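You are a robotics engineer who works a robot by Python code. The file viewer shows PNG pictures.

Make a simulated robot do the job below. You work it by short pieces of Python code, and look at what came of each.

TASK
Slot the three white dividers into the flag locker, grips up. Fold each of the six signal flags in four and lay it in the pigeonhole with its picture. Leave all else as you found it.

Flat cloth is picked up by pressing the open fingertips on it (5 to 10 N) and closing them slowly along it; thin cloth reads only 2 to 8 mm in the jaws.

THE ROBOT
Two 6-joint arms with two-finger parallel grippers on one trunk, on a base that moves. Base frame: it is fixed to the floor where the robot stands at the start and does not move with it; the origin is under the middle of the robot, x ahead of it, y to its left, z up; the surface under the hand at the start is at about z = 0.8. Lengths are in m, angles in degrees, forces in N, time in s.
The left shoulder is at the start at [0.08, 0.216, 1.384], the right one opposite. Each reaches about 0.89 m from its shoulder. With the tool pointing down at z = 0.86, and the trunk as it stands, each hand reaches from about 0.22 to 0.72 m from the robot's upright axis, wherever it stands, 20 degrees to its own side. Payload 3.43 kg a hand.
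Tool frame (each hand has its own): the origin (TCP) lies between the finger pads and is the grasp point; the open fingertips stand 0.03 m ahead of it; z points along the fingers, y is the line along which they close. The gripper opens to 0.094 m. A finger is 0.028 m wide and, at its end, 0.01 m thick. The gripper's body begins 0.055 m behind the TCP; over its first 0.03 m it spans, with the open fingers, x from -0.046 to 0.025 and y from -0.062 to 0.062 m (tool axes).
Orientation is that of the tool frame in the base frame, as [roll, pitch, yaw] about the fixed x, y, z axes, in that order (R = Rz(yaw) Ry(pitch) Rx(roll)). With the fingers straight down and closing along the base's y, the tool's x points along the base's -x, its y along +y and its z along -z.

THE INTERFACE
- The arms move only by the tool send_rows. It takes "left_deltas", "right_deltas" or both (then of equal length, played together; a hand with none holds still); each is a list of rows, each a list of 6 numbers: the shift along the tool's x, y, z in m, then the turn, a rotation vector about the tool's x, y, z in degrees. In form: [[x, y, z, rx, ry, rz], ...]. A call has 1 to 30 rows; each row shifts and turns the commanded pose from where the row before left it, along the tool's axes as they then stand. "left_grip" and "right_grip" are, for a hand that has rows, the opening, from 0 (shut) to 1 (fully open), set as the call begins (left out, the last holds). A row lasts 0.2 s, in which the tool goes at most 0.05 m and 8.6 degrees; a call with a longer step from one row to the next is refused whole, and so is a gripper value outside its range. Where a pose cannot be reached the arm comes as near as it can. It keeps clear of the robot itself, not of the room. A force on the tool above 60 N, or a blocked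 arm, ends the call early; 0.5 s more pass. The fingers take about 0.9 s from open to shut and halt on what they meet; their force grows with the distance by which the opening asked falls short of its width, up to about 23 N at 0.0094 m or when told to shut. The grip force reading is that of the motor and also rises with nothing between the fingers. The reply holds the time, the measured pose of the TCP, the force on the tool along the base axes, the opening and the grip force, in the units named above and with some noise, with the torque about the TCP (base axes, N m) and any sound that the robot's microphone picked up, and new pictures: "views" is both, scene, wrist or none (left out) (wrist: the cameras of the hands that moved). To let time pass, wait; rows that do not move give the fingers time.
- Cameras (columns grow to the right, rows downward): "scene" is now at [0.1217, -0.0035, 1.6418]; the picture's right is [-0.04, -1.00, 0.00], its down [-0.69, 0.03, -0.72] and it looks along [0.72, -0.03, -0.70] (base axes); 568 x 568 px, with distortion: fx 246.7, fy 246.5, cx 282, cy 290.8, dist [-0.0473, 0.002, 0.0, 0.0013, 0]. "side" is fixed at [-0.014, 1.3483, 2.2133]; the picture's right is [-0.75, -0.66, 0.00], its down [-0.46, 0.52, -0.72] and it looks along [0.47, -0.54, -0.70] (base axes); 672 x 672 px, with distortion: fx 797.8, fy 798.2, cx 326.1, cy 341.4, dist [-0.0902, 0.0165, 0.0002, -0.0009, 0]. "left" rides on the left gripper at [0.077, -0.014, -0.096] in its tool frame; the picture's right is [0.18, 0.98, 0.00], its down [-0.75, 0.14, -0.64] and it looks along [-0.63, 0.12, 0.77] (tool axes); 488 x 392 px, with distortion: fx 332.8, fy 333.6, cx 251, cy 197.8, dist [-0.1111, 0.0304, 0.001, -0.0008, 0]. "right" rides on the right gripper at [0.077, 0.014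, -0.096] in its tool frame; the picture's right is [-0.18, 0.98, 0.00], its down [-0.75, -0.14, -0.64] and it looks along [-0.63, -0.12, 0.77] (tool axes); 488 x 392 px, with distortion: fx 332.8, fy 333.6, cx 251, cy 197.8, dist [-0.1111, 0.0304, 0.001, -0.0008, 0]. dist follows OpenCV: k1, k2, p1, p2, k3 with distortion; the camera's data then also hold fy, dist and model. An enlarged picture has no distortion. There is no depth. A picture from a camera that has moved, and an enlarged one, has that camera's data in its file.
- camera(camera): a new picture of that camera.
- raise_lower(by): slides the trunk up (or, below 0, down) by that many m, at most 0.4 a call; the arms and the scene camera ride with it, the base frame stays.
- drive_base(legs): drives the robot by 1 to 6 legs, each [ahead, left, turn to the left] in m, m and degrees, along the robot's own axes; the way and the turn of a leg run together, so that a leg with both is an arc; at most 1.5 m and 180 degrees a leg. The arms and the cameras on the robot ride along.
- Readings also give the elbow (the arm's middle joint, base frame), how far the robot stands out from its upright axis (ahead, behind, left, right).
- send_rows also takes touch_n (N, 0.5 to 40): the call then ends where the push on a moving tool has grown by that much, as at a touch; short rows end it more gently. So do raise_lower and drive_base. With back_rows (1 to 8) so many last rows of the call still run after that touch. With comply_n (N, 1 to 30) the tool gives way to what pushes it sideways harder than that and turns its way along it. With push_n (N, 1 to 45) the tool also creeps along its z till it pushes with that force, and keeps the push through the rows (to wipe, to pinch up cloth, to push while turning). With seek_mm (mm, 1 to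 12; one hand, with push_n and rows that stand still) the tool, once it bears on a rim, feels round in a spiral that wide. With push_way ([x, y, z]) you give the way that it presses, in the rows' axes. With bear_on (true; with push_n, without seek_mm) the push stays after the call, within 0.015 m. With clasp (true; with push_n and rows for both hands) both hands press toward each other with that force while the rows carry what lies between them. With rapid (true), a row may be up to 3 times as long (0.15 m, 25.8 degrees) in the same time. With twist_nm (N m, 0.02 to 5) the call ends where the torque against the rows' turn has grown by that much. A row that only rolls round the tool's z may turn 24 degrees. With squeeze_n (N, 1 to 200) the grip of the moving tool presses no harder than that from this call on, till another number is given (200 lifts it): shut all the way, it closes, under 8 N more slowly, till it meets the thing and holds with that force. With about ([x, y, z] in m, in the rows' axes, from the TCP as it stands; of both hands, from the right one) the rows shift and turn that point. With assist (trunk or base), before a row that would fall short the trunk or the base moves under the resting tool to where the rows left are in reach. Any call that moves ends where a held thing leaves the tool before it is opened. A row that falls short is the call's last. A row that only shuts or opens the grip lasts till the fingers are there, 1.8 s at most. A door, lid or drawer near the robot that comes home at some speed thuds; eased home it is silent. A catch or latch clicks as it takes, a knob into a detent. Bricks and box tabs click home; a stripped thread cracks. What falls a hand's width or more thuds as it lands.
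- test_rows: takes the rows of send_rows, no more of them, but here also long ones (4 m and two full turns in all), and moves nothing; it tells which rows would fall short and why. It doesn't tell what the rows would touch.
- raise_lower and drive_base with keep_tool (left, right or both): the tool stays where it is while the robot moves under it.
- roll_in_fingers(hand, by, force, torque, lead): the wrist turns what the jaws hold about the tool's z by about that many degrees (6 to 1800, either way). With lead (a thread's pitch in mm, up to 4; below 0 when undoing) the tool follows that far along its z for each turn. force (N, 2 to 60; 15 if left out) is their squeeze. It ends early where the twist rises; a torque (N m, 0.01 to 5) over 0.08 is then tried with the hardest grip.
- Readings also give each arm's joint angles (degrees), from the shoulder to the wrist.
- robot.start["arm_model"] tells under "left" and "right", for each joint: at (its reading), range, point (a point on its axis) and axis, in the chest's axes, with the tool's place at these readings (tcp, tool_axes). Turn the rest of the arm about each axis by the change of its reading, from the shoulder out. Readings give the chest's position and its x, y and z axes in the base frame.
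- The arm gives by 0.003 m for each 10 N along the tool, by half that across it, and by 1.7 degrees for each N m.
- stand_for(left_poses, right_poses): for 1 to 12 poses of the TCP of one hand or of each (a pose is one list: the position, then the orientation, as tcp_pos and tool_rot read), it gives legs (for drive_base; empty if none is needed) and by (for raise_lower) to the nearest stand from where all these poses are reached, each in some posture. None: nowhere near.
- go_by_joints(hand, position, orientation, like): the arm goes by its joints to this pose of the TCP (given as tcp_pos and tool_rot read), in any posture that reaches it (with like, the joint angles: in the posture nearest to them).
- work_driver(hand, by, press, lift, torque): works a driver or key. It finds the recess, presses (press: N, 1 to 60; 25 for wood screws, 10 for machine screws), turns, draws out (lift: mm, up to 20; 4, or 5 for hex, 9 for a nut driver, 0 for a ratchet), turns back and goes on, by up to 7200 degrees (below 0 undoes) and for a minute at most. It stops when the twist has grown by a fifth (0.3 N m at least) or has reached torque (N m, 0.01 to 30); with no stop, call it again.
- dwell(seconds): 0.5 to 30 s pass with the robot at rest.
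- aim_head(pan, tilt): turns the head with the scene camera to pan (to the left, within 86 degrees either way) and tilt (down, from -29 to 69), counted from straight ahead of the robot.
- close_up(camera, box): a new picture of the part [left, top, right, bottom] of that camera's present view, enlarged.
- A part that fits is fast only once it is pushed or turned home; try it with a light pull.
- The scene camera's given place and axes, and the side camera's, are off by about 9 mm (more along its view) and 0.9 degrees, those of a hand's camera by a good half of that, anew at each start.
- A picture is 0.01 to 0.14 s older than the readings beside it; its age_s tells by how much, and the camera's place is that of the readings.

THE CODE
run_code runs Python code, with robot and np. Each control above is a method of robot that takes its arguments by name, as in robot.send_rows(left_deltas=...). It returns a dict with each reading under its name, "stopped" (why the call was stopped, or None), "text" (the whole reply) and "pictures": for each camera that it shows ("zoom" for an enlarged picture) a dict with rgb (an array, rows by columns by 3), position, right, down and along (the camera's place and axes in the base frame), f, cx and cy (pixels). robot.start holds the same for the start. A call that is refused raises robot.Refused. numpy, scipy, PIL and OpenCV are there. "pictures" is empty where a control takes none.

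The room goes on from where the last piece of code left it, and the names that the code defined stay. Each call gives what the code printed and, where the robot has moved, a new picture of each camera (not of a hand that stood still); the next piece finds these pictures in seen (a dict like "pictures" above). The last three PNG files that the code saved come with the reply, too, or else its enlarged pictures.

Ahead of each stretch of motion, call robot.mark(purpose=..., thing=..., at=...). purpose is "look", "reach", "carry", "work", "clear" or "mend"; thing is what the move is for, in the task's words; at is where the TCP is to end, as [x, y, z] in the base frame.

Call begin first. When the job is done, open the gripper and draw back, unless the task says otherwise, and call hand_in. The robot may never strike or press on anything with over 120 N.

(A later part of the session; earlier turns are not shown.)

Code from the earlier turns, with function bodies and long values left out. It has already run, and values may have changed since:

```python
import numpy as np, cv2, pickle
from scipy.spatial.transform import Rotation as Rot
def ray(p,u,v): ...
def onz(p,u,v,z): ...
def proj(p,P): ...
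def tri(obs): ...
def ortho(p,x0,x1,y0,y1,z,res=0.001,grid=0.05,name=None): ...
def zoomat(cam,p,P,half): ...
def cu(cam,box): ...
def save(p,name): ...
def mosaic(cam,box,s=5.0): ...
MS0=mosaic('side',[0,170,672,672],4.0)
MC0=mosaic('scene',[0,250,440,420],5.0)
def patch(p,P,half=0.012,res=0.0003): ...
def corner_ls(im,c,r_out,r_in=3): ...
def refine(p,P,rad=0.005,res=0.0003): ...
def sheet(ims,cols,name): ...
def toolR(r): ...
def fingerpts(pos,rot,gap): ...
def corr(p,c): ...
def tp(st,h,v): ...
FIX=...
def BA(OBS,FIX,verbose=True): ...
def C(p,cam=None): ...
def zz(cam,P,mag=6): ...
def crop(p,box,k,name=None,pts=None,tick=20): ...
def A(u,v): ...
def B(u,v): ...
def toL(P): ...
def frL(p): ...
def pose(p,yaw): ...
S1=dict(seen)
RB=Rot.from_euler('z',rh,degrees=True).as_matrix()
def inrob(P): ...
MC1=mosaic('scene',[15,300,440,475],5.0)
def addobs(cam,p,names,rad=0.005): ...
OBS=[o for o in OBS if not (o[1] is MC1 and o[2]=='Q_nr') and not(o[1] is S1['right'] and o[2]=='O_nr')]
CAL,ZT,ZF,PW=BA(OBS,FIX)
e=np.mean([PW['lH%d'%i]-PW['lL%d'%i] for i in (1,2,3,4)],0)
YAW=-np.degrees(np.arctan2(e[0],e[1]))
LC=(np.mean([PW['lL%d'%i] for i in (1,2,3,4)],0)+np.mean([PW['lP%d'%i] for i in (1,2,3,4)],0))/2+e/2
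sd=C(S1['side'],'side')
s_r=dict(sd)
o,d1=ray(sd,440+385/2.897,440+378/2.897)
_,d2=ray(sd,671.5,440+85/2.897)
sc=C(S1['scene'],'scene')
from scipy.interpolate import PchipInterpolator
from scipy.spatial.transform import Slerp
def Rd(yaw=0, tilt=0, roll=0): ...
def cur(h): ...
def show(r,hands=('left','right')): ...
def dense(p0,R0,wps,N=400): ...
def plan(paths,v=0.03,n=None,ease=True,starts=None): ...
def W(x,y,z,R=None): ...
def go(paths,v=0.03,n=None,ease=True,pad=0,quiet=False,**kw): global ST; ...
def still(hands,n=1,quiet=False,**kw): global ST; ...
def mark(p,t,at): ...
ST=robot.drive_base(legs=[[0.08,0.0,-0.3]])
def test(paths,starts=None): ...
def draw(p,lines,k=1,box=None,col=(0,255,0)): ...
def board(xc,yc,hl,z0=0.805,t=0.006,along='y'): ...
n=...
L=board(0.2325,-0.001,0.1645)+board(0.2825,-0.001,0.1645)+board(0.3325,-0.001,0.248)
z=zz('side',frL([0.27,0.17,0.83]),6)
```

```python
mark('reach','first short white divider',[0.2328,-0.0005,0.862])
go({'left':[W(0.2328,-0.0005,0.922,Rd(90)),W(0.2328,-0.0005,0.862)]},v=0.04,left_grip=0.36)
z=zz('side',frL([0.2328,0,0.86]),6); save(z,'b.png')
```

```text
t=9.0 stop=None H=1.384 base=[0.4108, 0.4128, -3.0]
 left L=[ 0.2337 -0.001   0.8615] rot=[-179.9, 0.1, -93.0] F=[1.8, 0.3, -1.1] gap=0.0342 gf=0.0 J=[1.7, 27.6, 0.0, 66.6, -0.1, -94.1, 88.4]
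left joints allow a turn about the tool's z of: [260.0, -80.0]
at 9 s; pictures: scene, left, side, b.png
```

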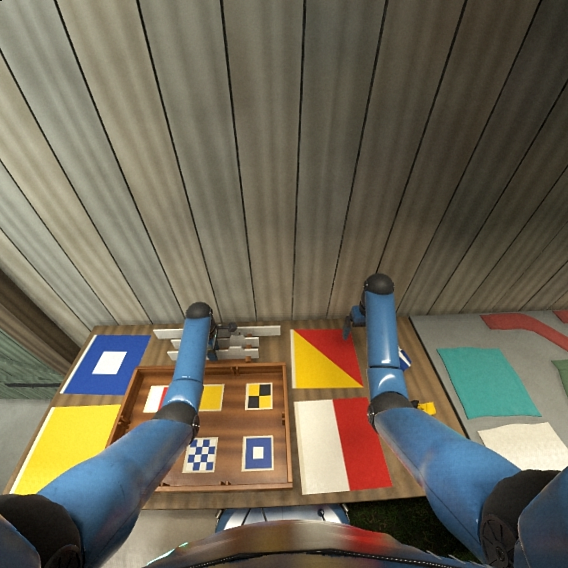

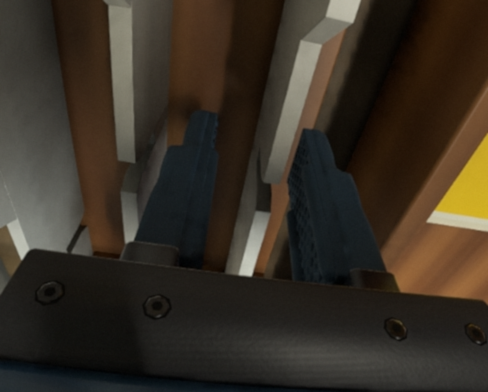

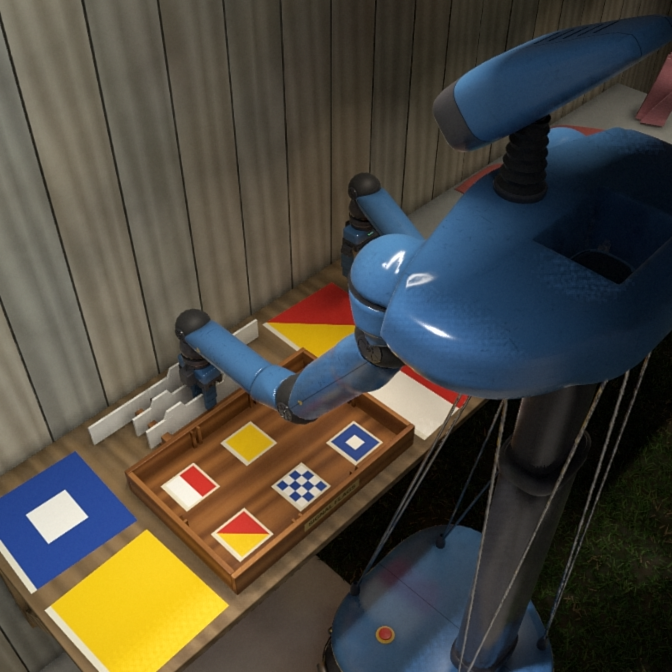

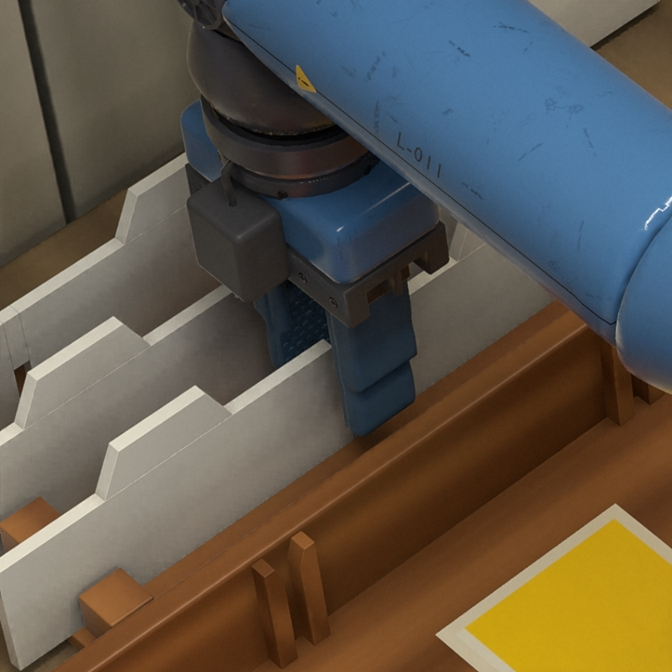

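```python
still(['left'],1,left_grip=0.0)
GR=cur('left')
mark('carry','first short white divider',[0,-0.0845,0.866])
ST=robot.raise_lower(by=0.08); show(ST,['left'])
if ST['left_finger_gap']>0.002:
    w={'left':[W(0.11,-0.04,0.942,Rd(50)),W(0.0,-0.0845,0.936,Rd(0)),W(0,-0.0845,0.927)]}
    t=test(w)
    if 'short' not in t['text']: go(w,v=0.036)
```

```text
t=10.0 stop=None H=1.384 base=[0.4107, 0.4128, -3.0]
 left L=[ 0.2326 -0.001   0.8611] rot=[179.9, 0.1, -93.0] F=[-1.9, 0.4, -1.4] gap=0.0100 gf=23.3 J=[1.6, 27.6, 0.0, 66.5, -0.1, -94.2, 88.3]
left_mean force: [0.47, 0.23, -1.3]
right_mean force: [2.02, -0.58, -0.83]
left joints allow a turn about the tool's z of: [260.0, -80.0]
t=11.5 stop=None H=1.464 base=[0.4107, 0.4128, -3.0]
 left L=[ 0.2339 -0.001   0.9414] rot=[180.0, 0.1, -93.0] F=[0.3, 0.6, -2.8] gap=0.0100 gf=22.9 J=[1.6, 27.7, 0.0, 66.4, -0.1, -94.1, 88.4]
every row is in reach
t=15.1 stop=None H=1.464 base=[0.4107, 0.4128, -3.0]
 left L=[-0.0004 -0.0835  0.9275] rot=[-179.9, -0.3, 176.7] F=[1.1, 0.5, -2.1] gap=0.0100 gf=22.8 J=[-13.0, -9.5, 0.0, 111.9, 0.2, -102.6, 12.8]
left joints allow a turn about the tool's z of: [180.0, -160.0]
at 15 s; pictures: scene, right, left, side
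```

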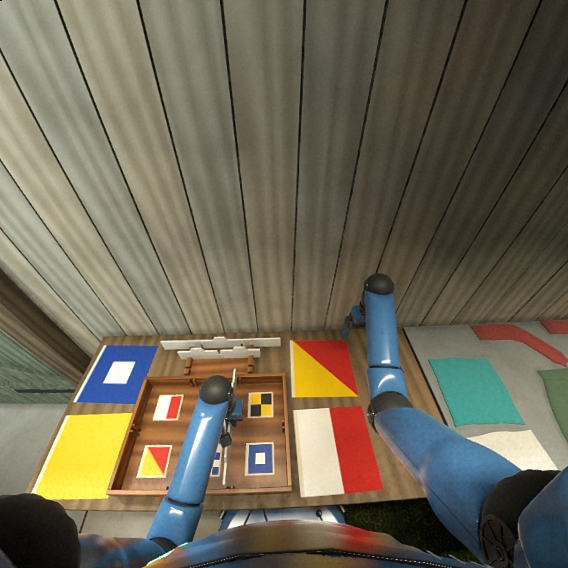

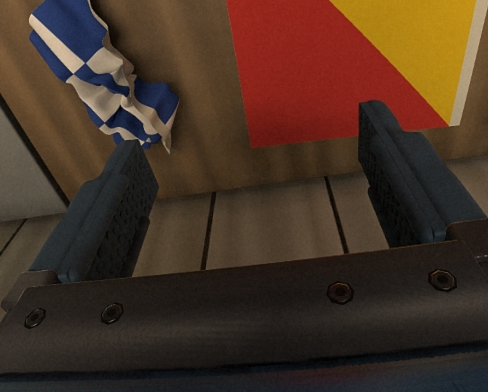

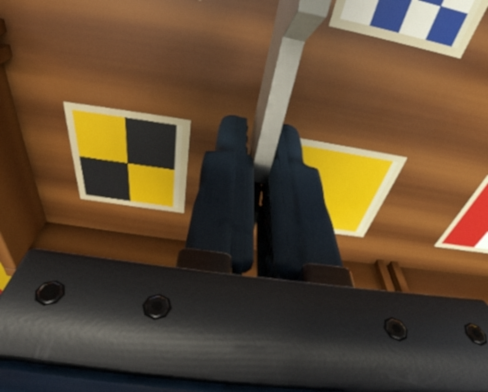

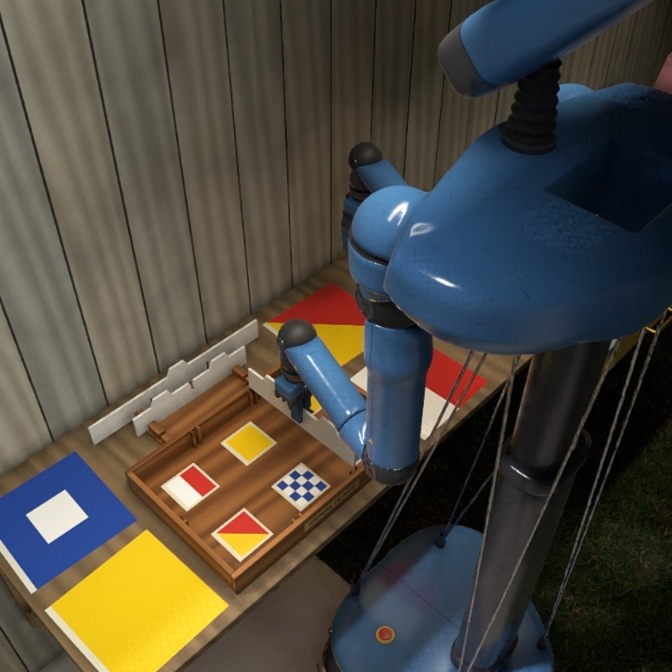

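```python
LASTP=dict(seen)
def guides(z=0.861):
    L=[]
    for s in(1,-1):
        for yc in(0.0845,-0.0845):
            for t in(1,-1):
                L.append([frL([s*0.167,yc+t*0.007,z]),frL([s*0.158,yc+t*0.007,z]),frL([s*0.158,yc+t*0.011,z]),frL([s*0.167,yc+t*0.011,z])])
    return L
def held(h,hl,dz,dx=0):
    p,R=cur(h); t=0.003
    f=lambda a,b,c:p+R@np.array([a+dx,b,c])
    return [[f(-hl,s*t,dz),f(-hl,s*t,dz-.055),f(hl,s*t,dz-.055),f(hl,s*t,dz),f(-hl,s*t,dz)] for s in(1,-1)]
L=held('left',0.1645,0.056,0.0)
ims=[]
for cam,P in(('scene',[0.16,-0.0845,0.88]),('scene',[-0.16,-0.0845,0.88]),('side',[0.16,-0.0845,0.88]),('side',[-0.16,-0.0845,0.88])):
    z=C(zz(cam,frL(P),6)); u,v=proj(z,frL(P))[0]; hh=100 if cam=='scene' else 150
    ims.append(cv2.resize(draw(z,L,300/hh,[u-hh,v-hh,u+hh,v+hh]),(600,600)))
sheet(ims,2,'a.png')
save(cu('left',[190,60,340,240]),'b.png')
```

```text
at 15 s; pictures: a.png, b.png
```

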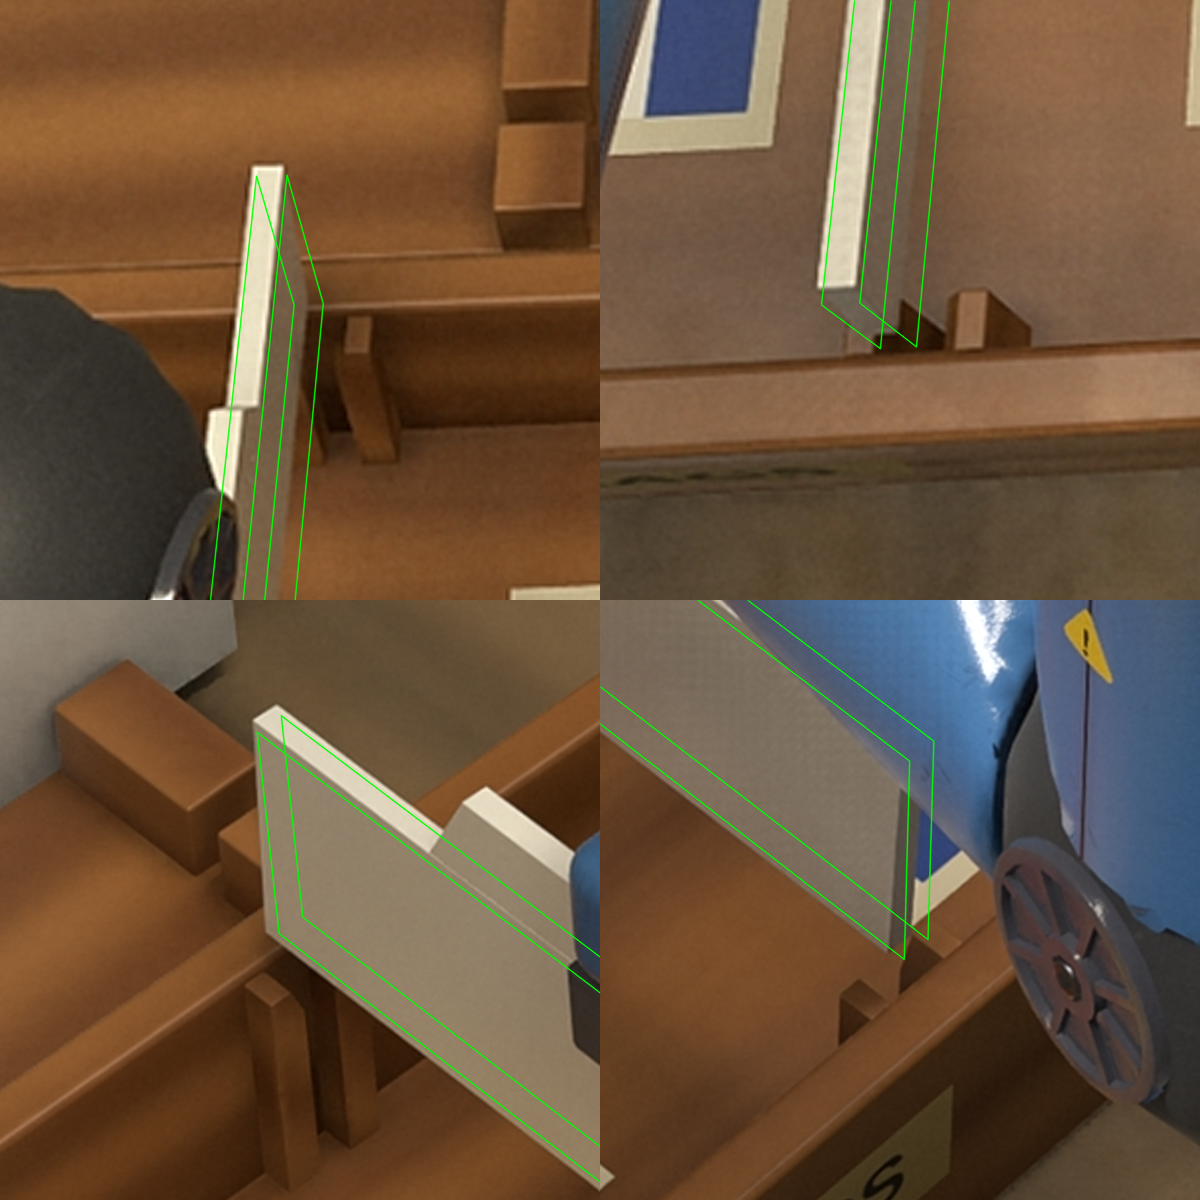

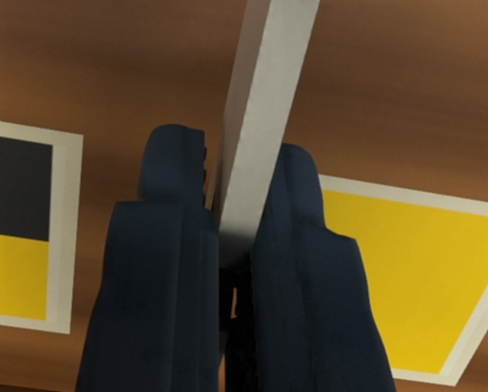

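```python
def view(cam,P,half,size=600,mag=6):
    # enlarged, corrected picture centred on P, half = half width in m
    z=C(zz(cam,P,mag)); u,v=proj(z,P)[0]; d=(np.array(P)-z['position'])@z['along']; hh=half*z['f']/d; k=size/2/hh
    M=np.array([[k,0,-(u-hh)*k],[0,k,-(v-hh)*k]])
    q=dict(z); q['rgb']=cv2.warpAffine(z['rgb'],M,(size,size),flags=cv2.INTER_CUBIC); q['f']=z['f']*k; q['cx']=(z['cx']-(u-hh))*k; q['cy']=(z['cy']-(v-hh))*k
    return q
V=[view(c,frL(P),0.04) for c,P in(('scene',[0.16,-0.0845,0.885]),('scene',[-0.16,-0.0845,0.885]),('side',[0.16,-0.0845,0.885]),('side',[-0.16,-0.0845,0.875]))]
sheet([v['rgb'] for v in V],2,'a.png')
```

```text
at 15 s; pictures: a.png
```

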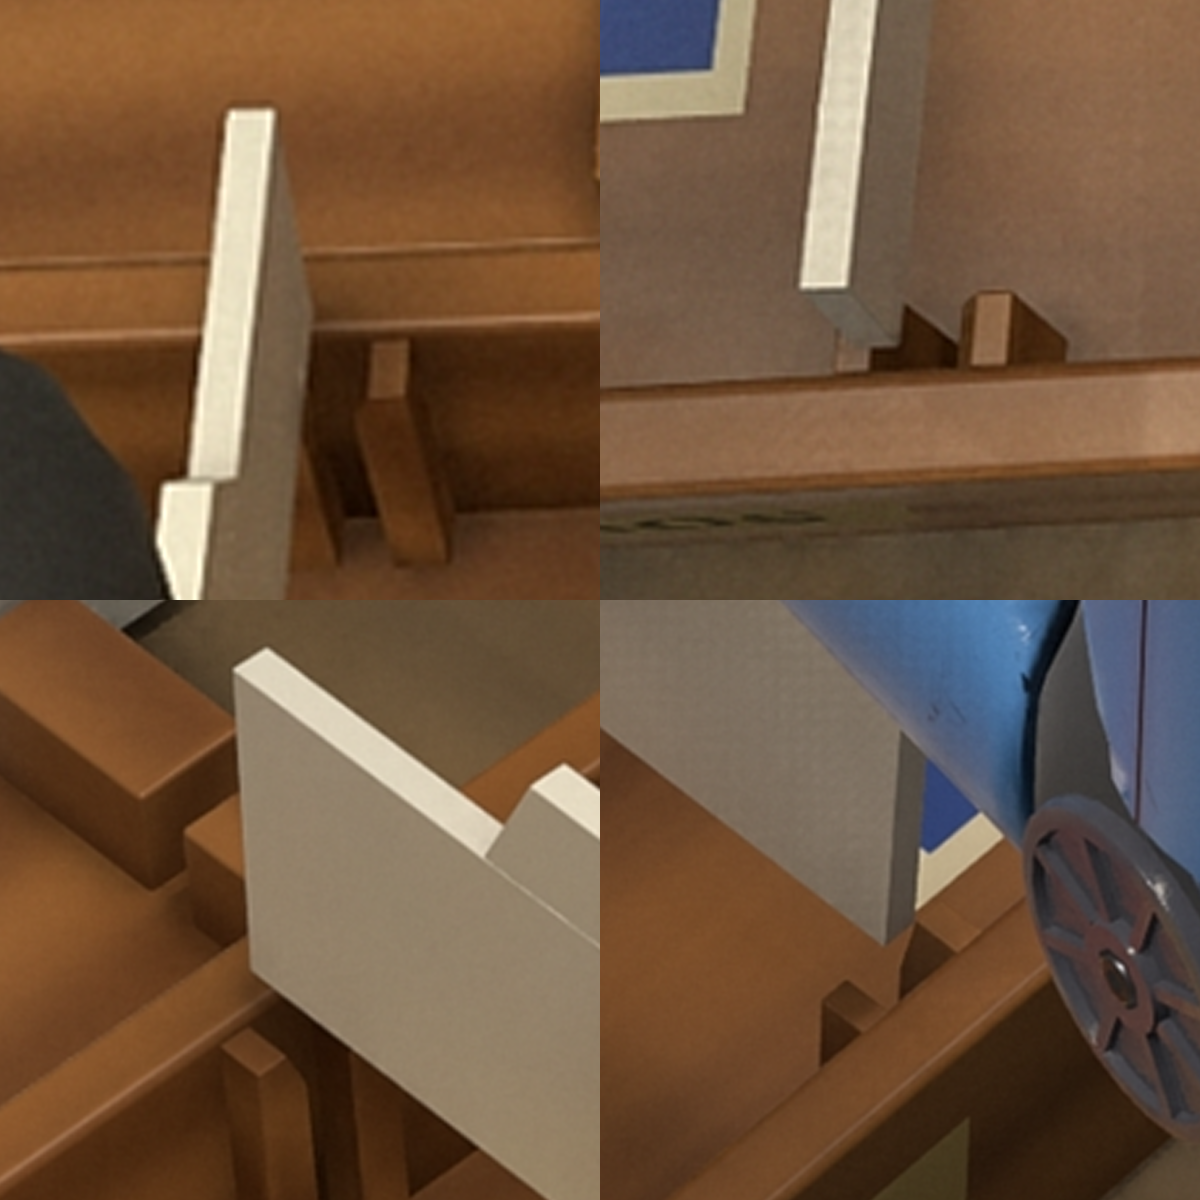

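```python
def T(*o):
    P,r=tri([(V[(v//600)*2+(u//600)],u%600,v%600) for u,v in o]); return toL(P),r
def Zp(u,v,z): return toL(onz(V[(v//600)*2+(u//600)],u%600,v%600,z))
print('far top L',T((229,110),(234,669)),'far top R',T((274,109),(267,648)))
print('near bottom L',T((848,344),(885,946)),'near bottom R',T((895,343),(915,923)))
print('near guide R top',T((975,293),(947,897)),T((1010,291),(963,885)))
print('far bottom L',Zp(251,968,0.8715),'far bottom R',Zp(312,318,0.8715))
print('far guide R top',[Zp(u,v,0.862) for u,v in((372,342),(408,340),(370,401),(406,399))])
print('far guide L top',[Zp(u,v,0.862) for u,v in((221,1046),(245,1030),(261,1076),(284,1060))])
print('near guide R top',[Zp(u,v,0.862) for u,v in((975,293),(1010,291),(971,366),(1006,364))])
print('near guide L top',[Zp(u,v,0.862) for u,v in((836,372),(869,371),(821,999),(846,980))])
print('rim inner far',Zp(450,326,0.864),'near',Zp(1100,362,0.864),Zp(900,1008,0.864),Zp(100,1125,0.864))
print('near top',Zp(801,289,0.9265),Zp(848,288,0.9265))
```

```text
far top L (array([ 0.1646, -0.0808,  0.9288]), [0.0002, 0.0002]) far top R (array([ 0.1646, -0.0866,  0.9285]), [0.0002, 0.0002])
near bottom L (array([-0.1638, -0.0768,  0.8761]), [0.0005, 0.0005]) near bottom R (array([-0.1638, -0.0828,  0.8752]), [0.0004, 0.0004])
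near guide R top (array([-0.1593, -0.0925,  0.8684]), [0.0016, 0.0016]) (array([-0.1588, -0.0967,  0.8664]), [0.0013, 0.0013])
far bottom L [ 0.1655 -0.0794  0.8715] far bottom R [ 0.164  -0.084   0.8715]
far guide R top [array([ 0.1648, -0.0908,  0.862 ]), array([ 0.1649, -0.0957,  0.862 ]), array([ 0.1565, -0.0912,  0.862 ]), array([ 0.1565, -0.0961,  0.862 ])]
far guide L top [array([ 0.1648, -0.0725,  0.862 ]), array([ 0.1646, -0.0767,  0.862 ]), array([ 0.1568, -0.0726,  0.862 ]), array([ 0.1568, -0.0767,  0.862 ])]
near guide R top [array([-0.1572, -0.0906,  0.862 ]), array([-0.1572, -0.0954,  0.862 ]), array([-0.165 , -0.0909,  0.862 ]), array([-0.165 , -0.0957,  0.862 ])]
near guide L top [array([-0.1648, -0.0727,  0.862 ]), array([-0.1649, -0.0772,  0.862 ]), array([-0.1571, -0.0725,  0.862 ]), array([-0.1574, -0.0771,  0.862 ])]
rim inner far [ 0.1657 -0.1016  0.864 ] near [-0.1655 -0.1087  0.864 ] [-0.1667 -0.0777  0.864 ] [ 0.1641 -0.0506  0.864 ]
near top [-0.1628 -0.0791  0.9265] [-0.163  -0.0851  0.9265]
at 15 s; pictures: none, as the robot has not moved
```

```python
p,R=cur('left'); q=toL(p); R2=Rot.from_euler('z',0.3,degrees=True).as_matrix()@R
go({'left':[W(q[0]-0.0004,q[1]-0.0028,0.921,R2),W(q[0]-0.0004,q[1]-0.0024,0.905),W(q[0]-0.0004,q[1]-0.0012,0.859)]},v=0.006,ease=False,touch_n=8)
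```

```text
t=18.7 stop=stopped in row 12 (left hand): the force on the tool changed by as much as was asked; the commanded pose now lies on the row's line, as far along as the tool got H=1.464 base=[0.4107, 0.4128, -3.0]
 left L=[-0.0003 -0.0851  0.8621] rot=[-179.9, -0.1, 176.8] F=[-1.3, -0.1, -1.2] gap=0.0098 gf=22.7 J=[-13.3, -9.5, 0.0, 100.0, 0.2, -90.7, 13.2]
left joints allow a turn about the tool's z of: [180.0, -150.0]
stopped in row 12 (left hand): the force on the tool changed by as much as was asked; the commanded pose now lies on the row's line, as far along as the tool got
at 19 s; pictures: scene, left, side
```

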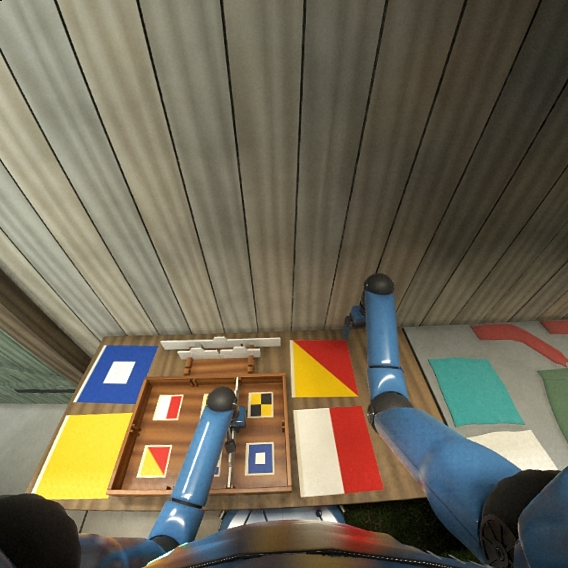

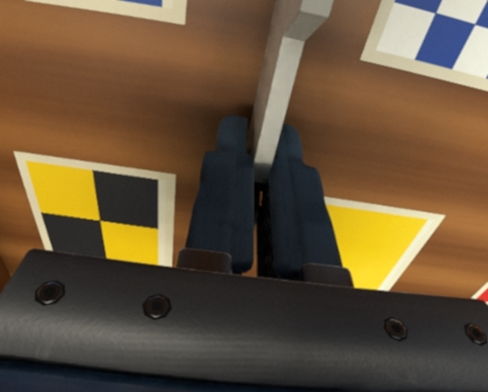

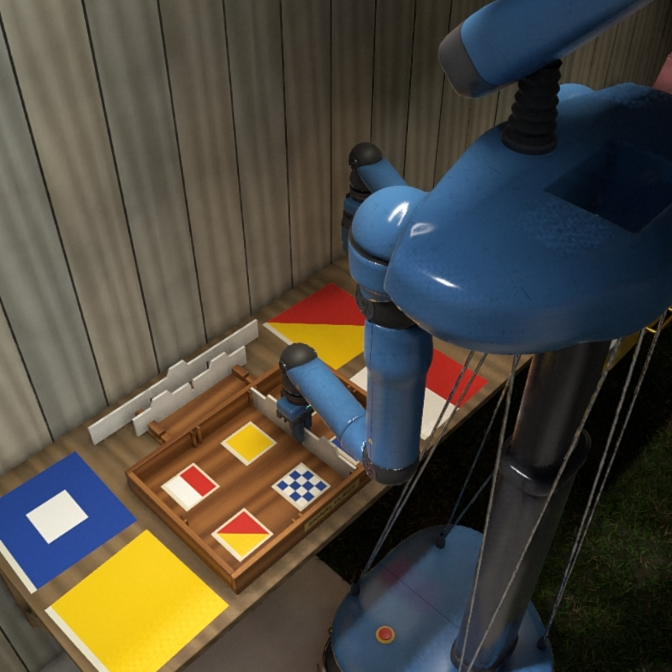

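```python
mark('clear','first short white divider',[0,-0.0845,0.925])
still(['left'],1,quiet=True,left_grip=0.36)
mark('reach','second short white divider',[0.2828,-0.0005,0.851])
w={'left':[W(0.0,-0.0845,0.915),W(0.06,-0.065,0.94,Rd(25)),W(0.2828,-0.0005,0.935,Rd(90))]}
t=test(w)
if 'short' not in t['text']:
    go(w,v=0.045)
```

```text
every row is in reach
t=22.8 stop=None H=1.464 base=[0.4107, 0.4128, -3.0]
 left L=[0.2819 0.0014 0.9355] rot=[-179.8, -0.3, -92.9] F=[-1.0, 0.8, -2.9] gap=0.0338 gf=0.1 J=[1.9, 38.5, 0.0, 46.7, 0.3, -85.0, 88.2]
left joints allow a turn about the tool's z of: [260.0, -80.0]
at 23 s; pictures: scene, left, side
```

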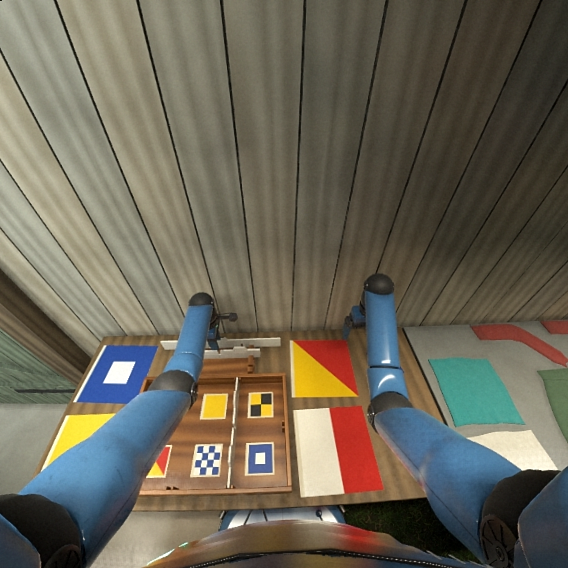

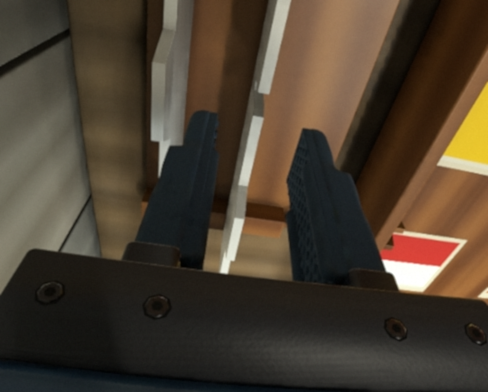

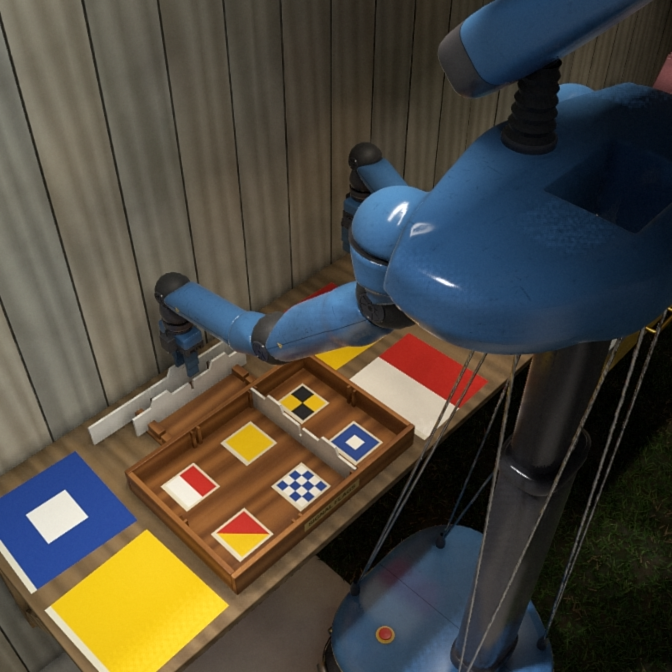

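```python
ST=robot.raise_lower(by=-0.084); show(ST,['left'])
still(['left'],1,left_grip=0.0)
g=toL(cur('left')[0]); dxh=g[1]+0.0002; dzh=g[2]-0.805
mark('carry','second short white divider',[dxh,0.0845,0.855])
ST=robot.raise_lower(by=0.088); show(ST,['left'])
if ST['left_finger_gap']>0.002:
    w={'left':[W(0.13,0.045,0.94,Rd(55)),W(dxh,0.0845,0.935,Rd(0)),W(dxh,0.0845,0.872+dzh)]}
    t=test(w)
    if 'short' not in t['text']: go(w,v=0.036)
LASTP={}
V=[view(c,frL(P),0.04) for c,P in(('scene',[0.16,0.0845,0.885]),('scene',[-0.16,0.0845,0.885]),('side',[0.16,0.0845,0.885]),('side',[-0.16,0.0845,0.875]))]
L=held('left',0.164,dzh,dxh)
sheet([v['rgb'] for v in V],2,'a.png')
```

```text
t=24.4 stop=None H=1.381 base=[0.4108, 0.4128, -3.0]
 left L=[0.2825 0.0012 0.8516] rot=[-179.7, -0.3, -93.0] F=[-0.4, 0.9, -0.3] gap=0.0338 gf=0.0 J=[1.8, 38.6, 0.0, 46.5, 0.3, -84.8, 88.1]
t=25.3 stop=None H=1.381 base=[0.4106, 0.4128, -3.0]
 left L=[0.2807 0.0012 0.8511] rot=[180.0, -0.2, -93.0] F=[-3.8, 0.9, 0.6] gap=0.0100 gf=23.5 J=[1.8, 38.6, 0.0, 46.4, 0.3, -84.9, 88.1]
left_mean force: [-1.18, 0.87, 0.23]
right_mean force: [2.42, -0.36, -0.56]
left joints allow a turn about the tool's z of: [260.0, -80.0]
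t=26.9 stop=None H=1.469 base=[0.4107, 0.4128, -3.0]
 left L=[0.282  0.0013 0.9391] rot=[-179.7, -0.3, -93.0] F=[0.5, 1.6, -0.8] gap=0.0098 gf=22.8 J=[1.9, 38.5, 0.0, 46.6, 0.3, -84.8, 88.1]
every row is in reach
t=30.5 stop=None H=1.469 base=[0.4108, 0.4128, -3.0]
 left L=[0.0019 0.0833 0.9194] rot=[179.6, -0.3, 177.0] F=[-1.8, 0.1, -1.1] gap=0.0098 gf=22.8 J=[18.8, -7.9, 0.0, 108.1, -0.5, -100.4, -18.9]
left joints allow a turn about the tool's z of: [150.0, -190.0]
at 31 s; pictures: scene, right, left, side, a.png
```

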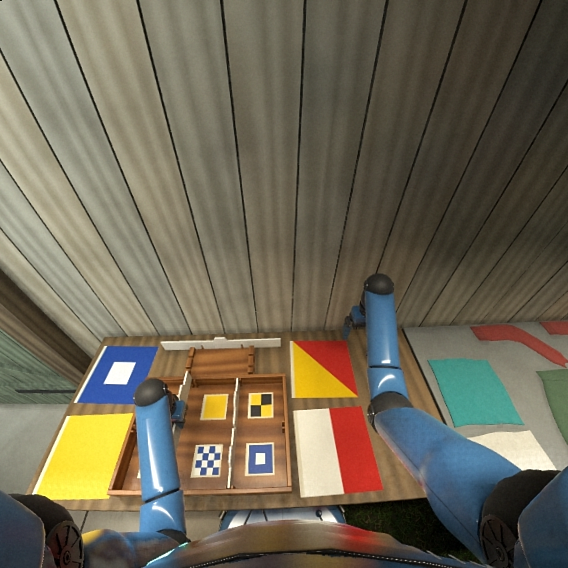

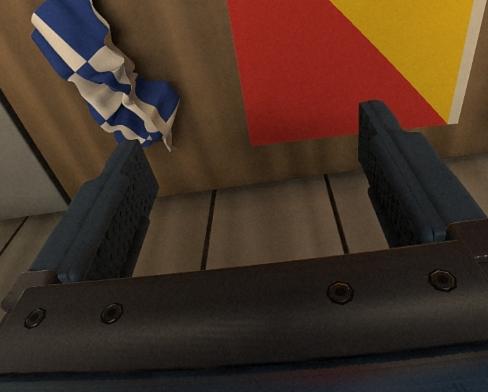

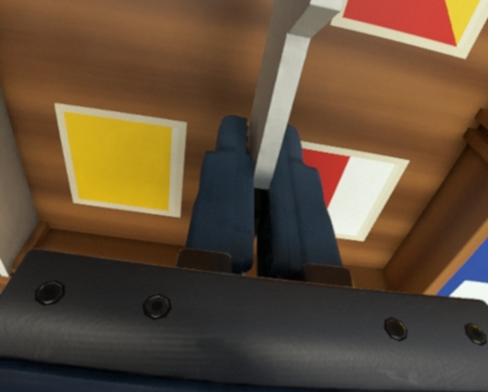

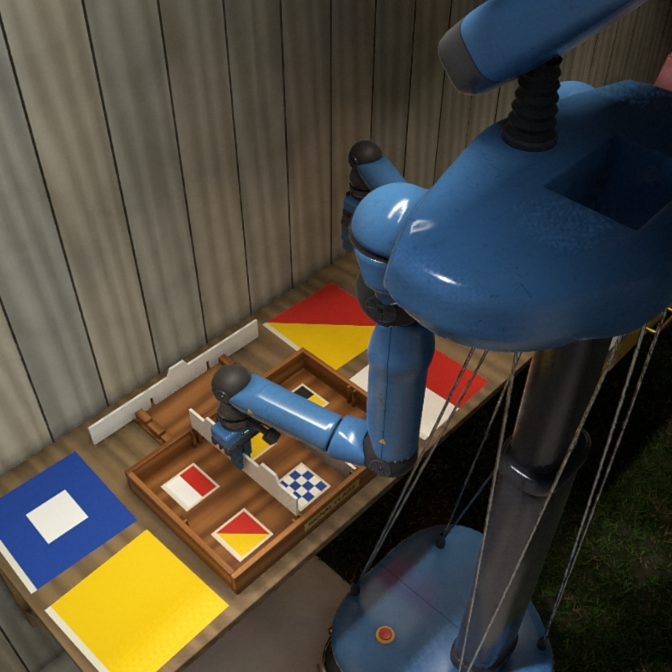

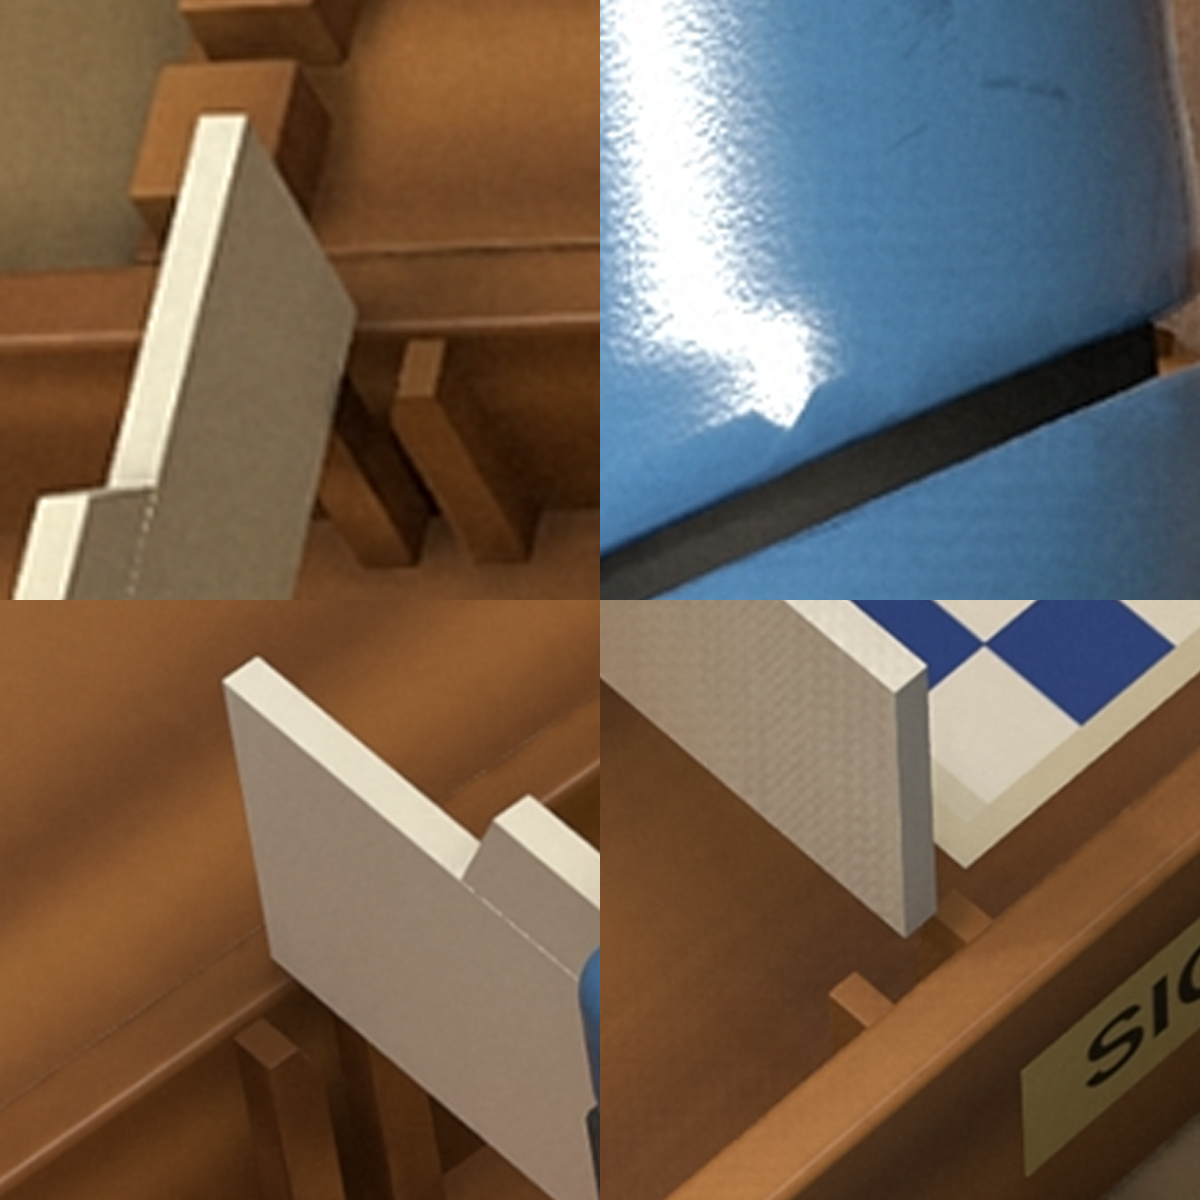

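```python
print('far top L',T((200,116),(223,682)),'far top R',T((246,115),(257,657)))
zb=0.8735
print('far bottom L',Zp(272,957,zb),'far bottom R',Zp(356,311,zb))
print('near bottom',Zp(905,938,zb),Zp(935,913,zb),'near top',Zp(895,692,zb+.055),Zp(927,666,zb+.055))
print('far guide R top',[Zp(u,v,0.862) for u,v in((410,340),(445,339),(399,397),(434,395))])
print('far guide L top',[Zp(u,v,0.862) for u,v in((235,1037),(261,1018),(273,1070),(299,1050))])
print('near guide L top',[Zp(u,v,0.862) for u,v in((830,993),(856,972))],'R',[Zp(u,v,0.862) for u,v in((956,889),)])
```

```text
far top L (array([0.1649, 0.0871, 0.9273]), [0.0001, 0.0001]) far top R (array([0.1649, 0.0813, 0.9273]), [0.0001, 0.0001])
far bottom L [0.1635 0.0882 0.8735] far bottom R [0.1637 0.0809 0.8735]
near bottom [-0.164   0.0875  0.8735] [-0.164   0.082   0.8735] near top [-0.1636  0.0867  0.9285] [-0.1637  0.0809  0.9285]
far guide R top [array([0.1648, 0.0769, 0.862 ]), array([0.1648, 0.0721, 0.862 ]), array([0.1568, 0.0766, 0.862 ]), array([0.1569, 0.072 , 0.862 ])]
far guide L top [array([0.1646, 0.0954, 0.862 ]), array([0.1647, 0.0909, 0.862 ]), array([0.1565, 0.0954, 0.862 ]), array([0.1567, 0.0908, 0.862 ])]
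near guide L top [array([-0.1573,  0.0954,  0.862 ]), array([-0.1574,  0.0907,  0.862 ])] R [array([-0.1576,  0.0722,  0.862 ])]
at 31 s; pictures: none, as the robot has not moved
```

```python
p,R=cur('left'); q=toL(p)
go({'left':[W(q[0]-0.0004,q[1]-0.0005,0.912),W(q[0]-0.0004,q[1]-0.0002,0.851)]},v=0.006,ease=False,touch_n=8)
V=[view(c,frL(P),0.045) for c,P in(('side',[0.16,0.0845,0.85]),('side',[-0.16,0.0845,0.86]),('scene',[0.16,-0.0845,0.85]),('scene',[-0.16,-0.0845,0.85]))]
sheet([v['rgb'] for v in V],2,'a.png')
```

```text
t=34.1 stop=stopped in row 12 (left hand): the force on the tool changed by as much as was asked; the commanded pose now lies on the row's line, as far along as the tool got H=1.469 base=[0.4108, 0.4128, -3.0]
 left L=[0.002  0.0836 0.8559] rot=[179.7, -0.3, 177.0] F=[0.1, 1.4, -0.9] gap=0.0098 gf=23.1 J=[18.9, -7.5, 0.0, 96.2, -0.4, -89.0, -18.8]
left joints allow a turn about the tool's z of: [150.0, -190.0]
stopped in row 12 (left hand): the force on the tool changed by as much as was asked; the commanded pose now lies on the row's line, as far along as the tool got
at 34 s; pictures: scene, left, side, a.png
```

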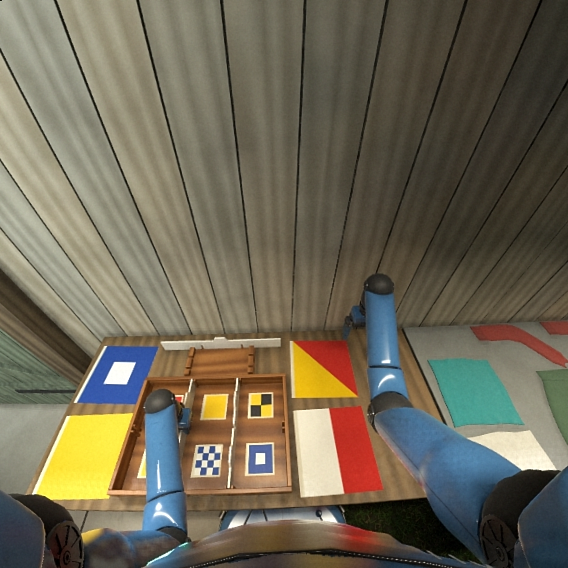

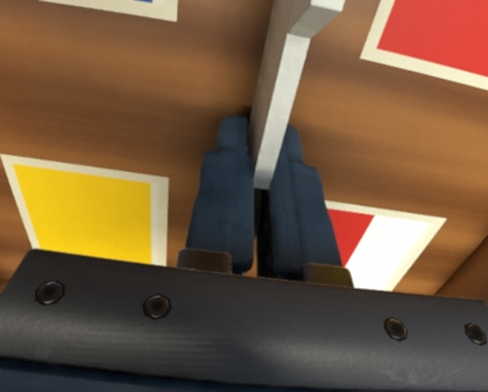

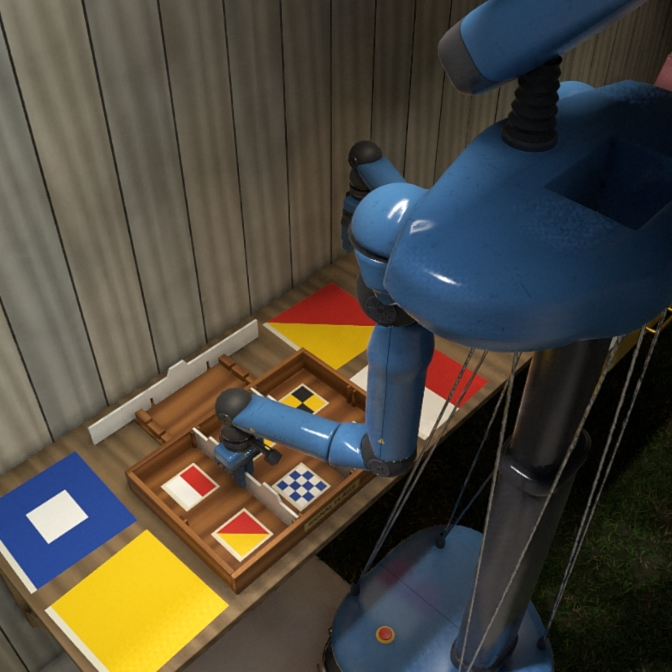

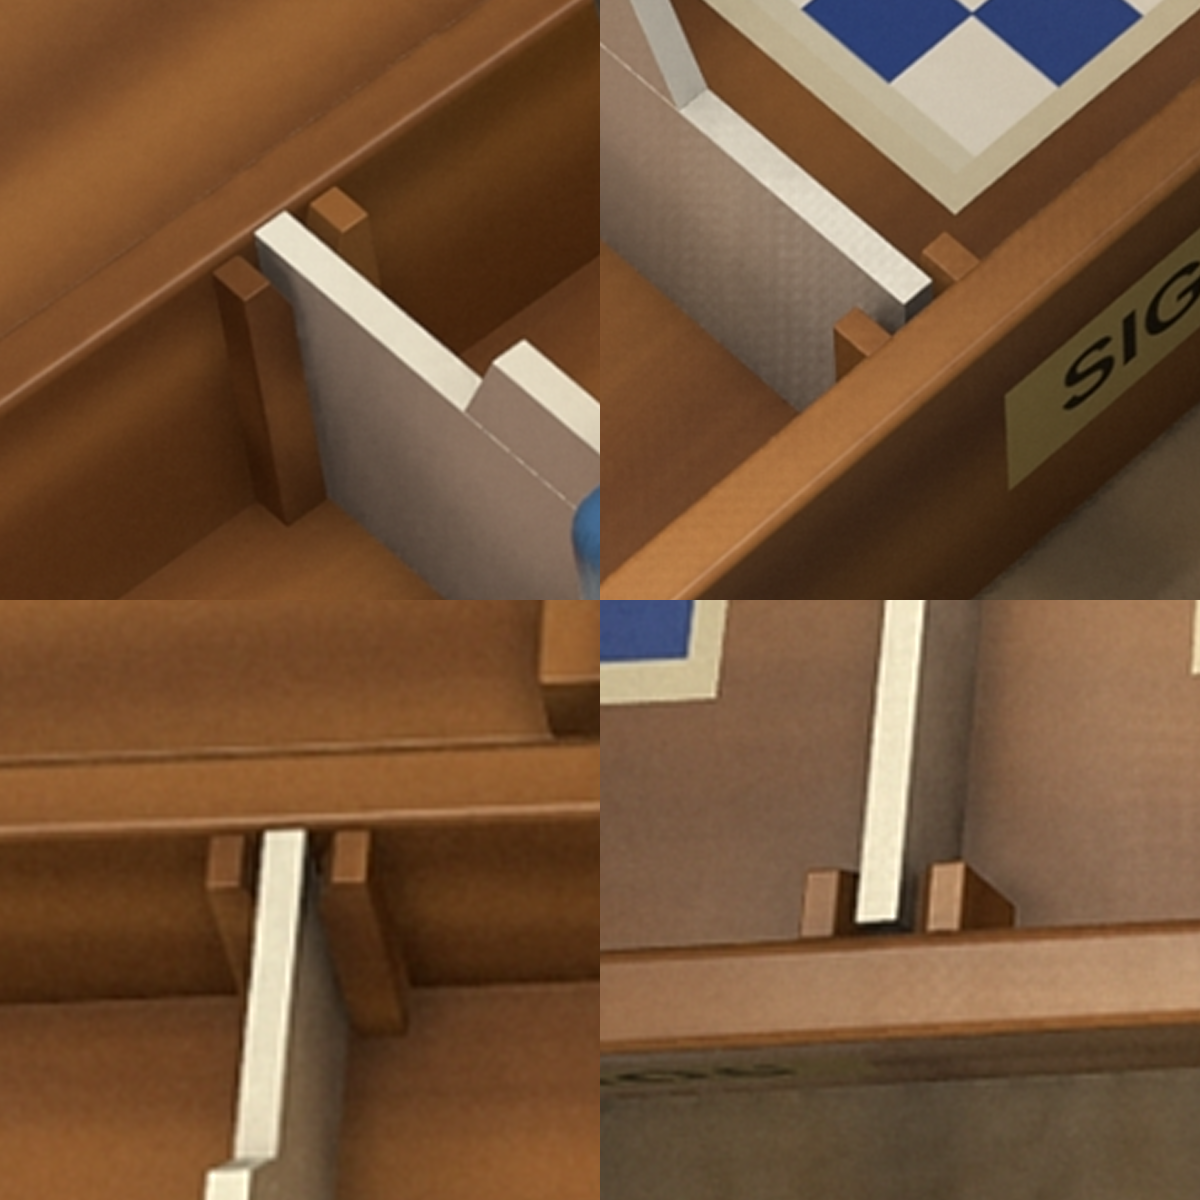

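```python
mark('clear','second short white divider',[0,0.0845,0.92])
still(['left'],1,quiet=True,left_grip=0.32)
mark('reach','long white divider',[0.3325,-0.0005,0.867])
w={'left':[W(0.002,0.0836,0.915),W(0.08,0.06,0.96,Rd(28)),W(0.3325,-0.0005,1.012,Rd(90))]}
t=test(w)
if 'short' not in t['text']:
    go(w,v=0.045)
    z=C(seen['left'],'left')
```

```text
every row is in reach
t=38.2 stop=None H=1.469 base=[0.4107, 0.4128, -3.0]
 left L=[ 0.3329 -0.001   1.0124] rot=[-179.9, 0.0, -93.3] F=[-1.1, 1.2, -2.1] gap=0.0298 gf=0.1 J=[1.4, 50.6, 0.0, 37.0, 0.0, -87.5, 88.3]
left joints allow a turn about the tool's z of: [260.0, -80.0]
at 38 s; pictures: scene, left, side
```

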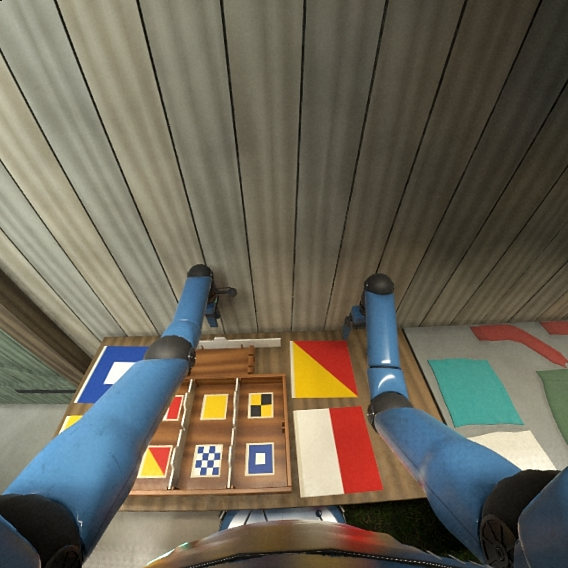

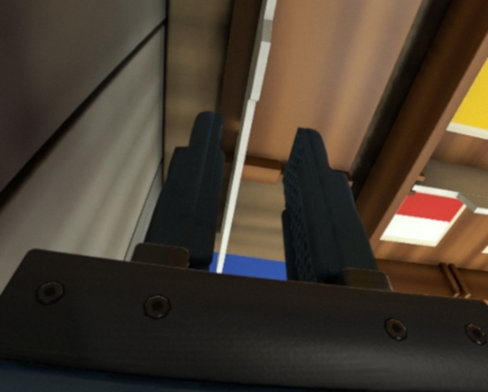

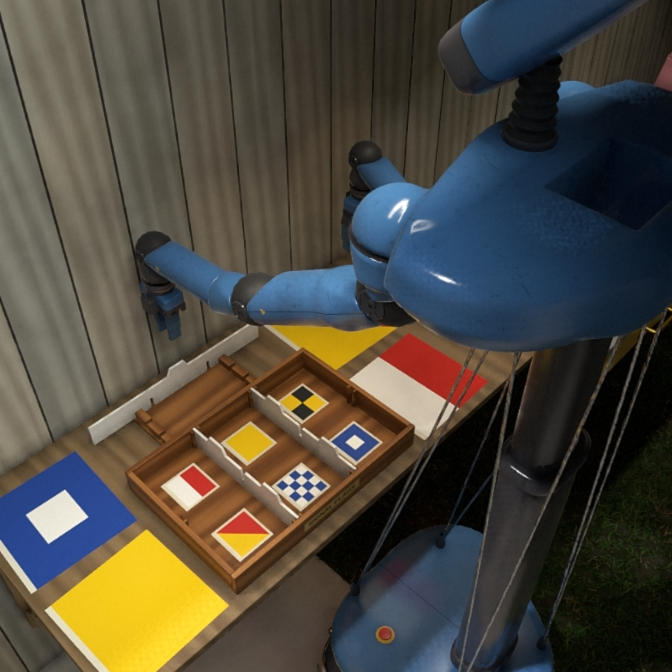

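```python
z=C(seen['left'],'left'); wall=[toL(onz(z,u,v,0.8))[0] for u,v in((167,20),(163,150))]; print(wall)
assert min(wall)>0.398
ST=robot.raise_lower(by=-0.146); show(ST)
assert not ST['stopped']
still(['left'],1,left_grip=0.0)
g=toL(cur('left')[0]); dyh=g[1]+0.0002; dzh=g[2]-0.805
mark('carry','long white divider',[0,dyh,0.87])
ST=robot.raise_lower(by=0.11); show(ST,['left'])
if ST['left_finger_gap']>0.002:
    w={'left':[W(0.12,dyh,0.965,Rd(90)),W(0.01,dyh,0.892+dzh),W(0.0,dyh,0.873+dzh)]}
    t=test(w)
```

```text
[np.float64(0.4077359688876086), np.float64(0.40775863165391835)]
t=40.5 stop=None H=1.323 base=[0.4108, 0.4128, -3.0]
 left L=[ 0.3326 -0.0012  0.8669] rot=[-179.9, 0.0, -93.4] F=[1.0, 1.3, -2.2] gap=0.0298 gf=0.0 J=[1.4, 50.5, 0.0, 37.4, 0.0, -87.7, 88.2]
 right L=[ 0.2202 -0.5151  0.9085] rot=[180.0, 0.0, 177.0] F=[0.3, -1.1, -0.2] gap=0.0940 gf=0.0 J=[7.6, 28.3, 0.0, 85.1, 0.0, -113.4, -7.6]
t=41.5 stop=None H=1.323 base=[0.4106, 0.4128, -3.0]
 left L=[ 0.3308 -0.0012  0.8667] rot=[179.8, 0.0, -93.3] F=[-2.8, 2.9, -1.4] gap=0.0100 gf=23.2 J=[1.4, 50.4, 0.0, 37.4, 0.0, -88.1, 88.3]
left_mean force: [-0.37, 1.83, -2.17]
right_mean force: [0.77, -1.39, 0.22]
left joints allow a turn about the tool's z of: [260.0, -80.0]
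t=43.4 stop=None H=1.433 base=[0.4107, 0.4128, -3.0]
 left L=[ 0.333  -0.0005  0.9761] rot=[-179.9, -0.1, -93.3] F=[-1.4, -0.6, -3.8] gap=0.0100 gf=23.6 J=[1.5, 50.5, 0.0, 37.2, 0.1, -87.6, 88.3]
every row is in reach
at 43 s; pictures: scene, right, left, side
```

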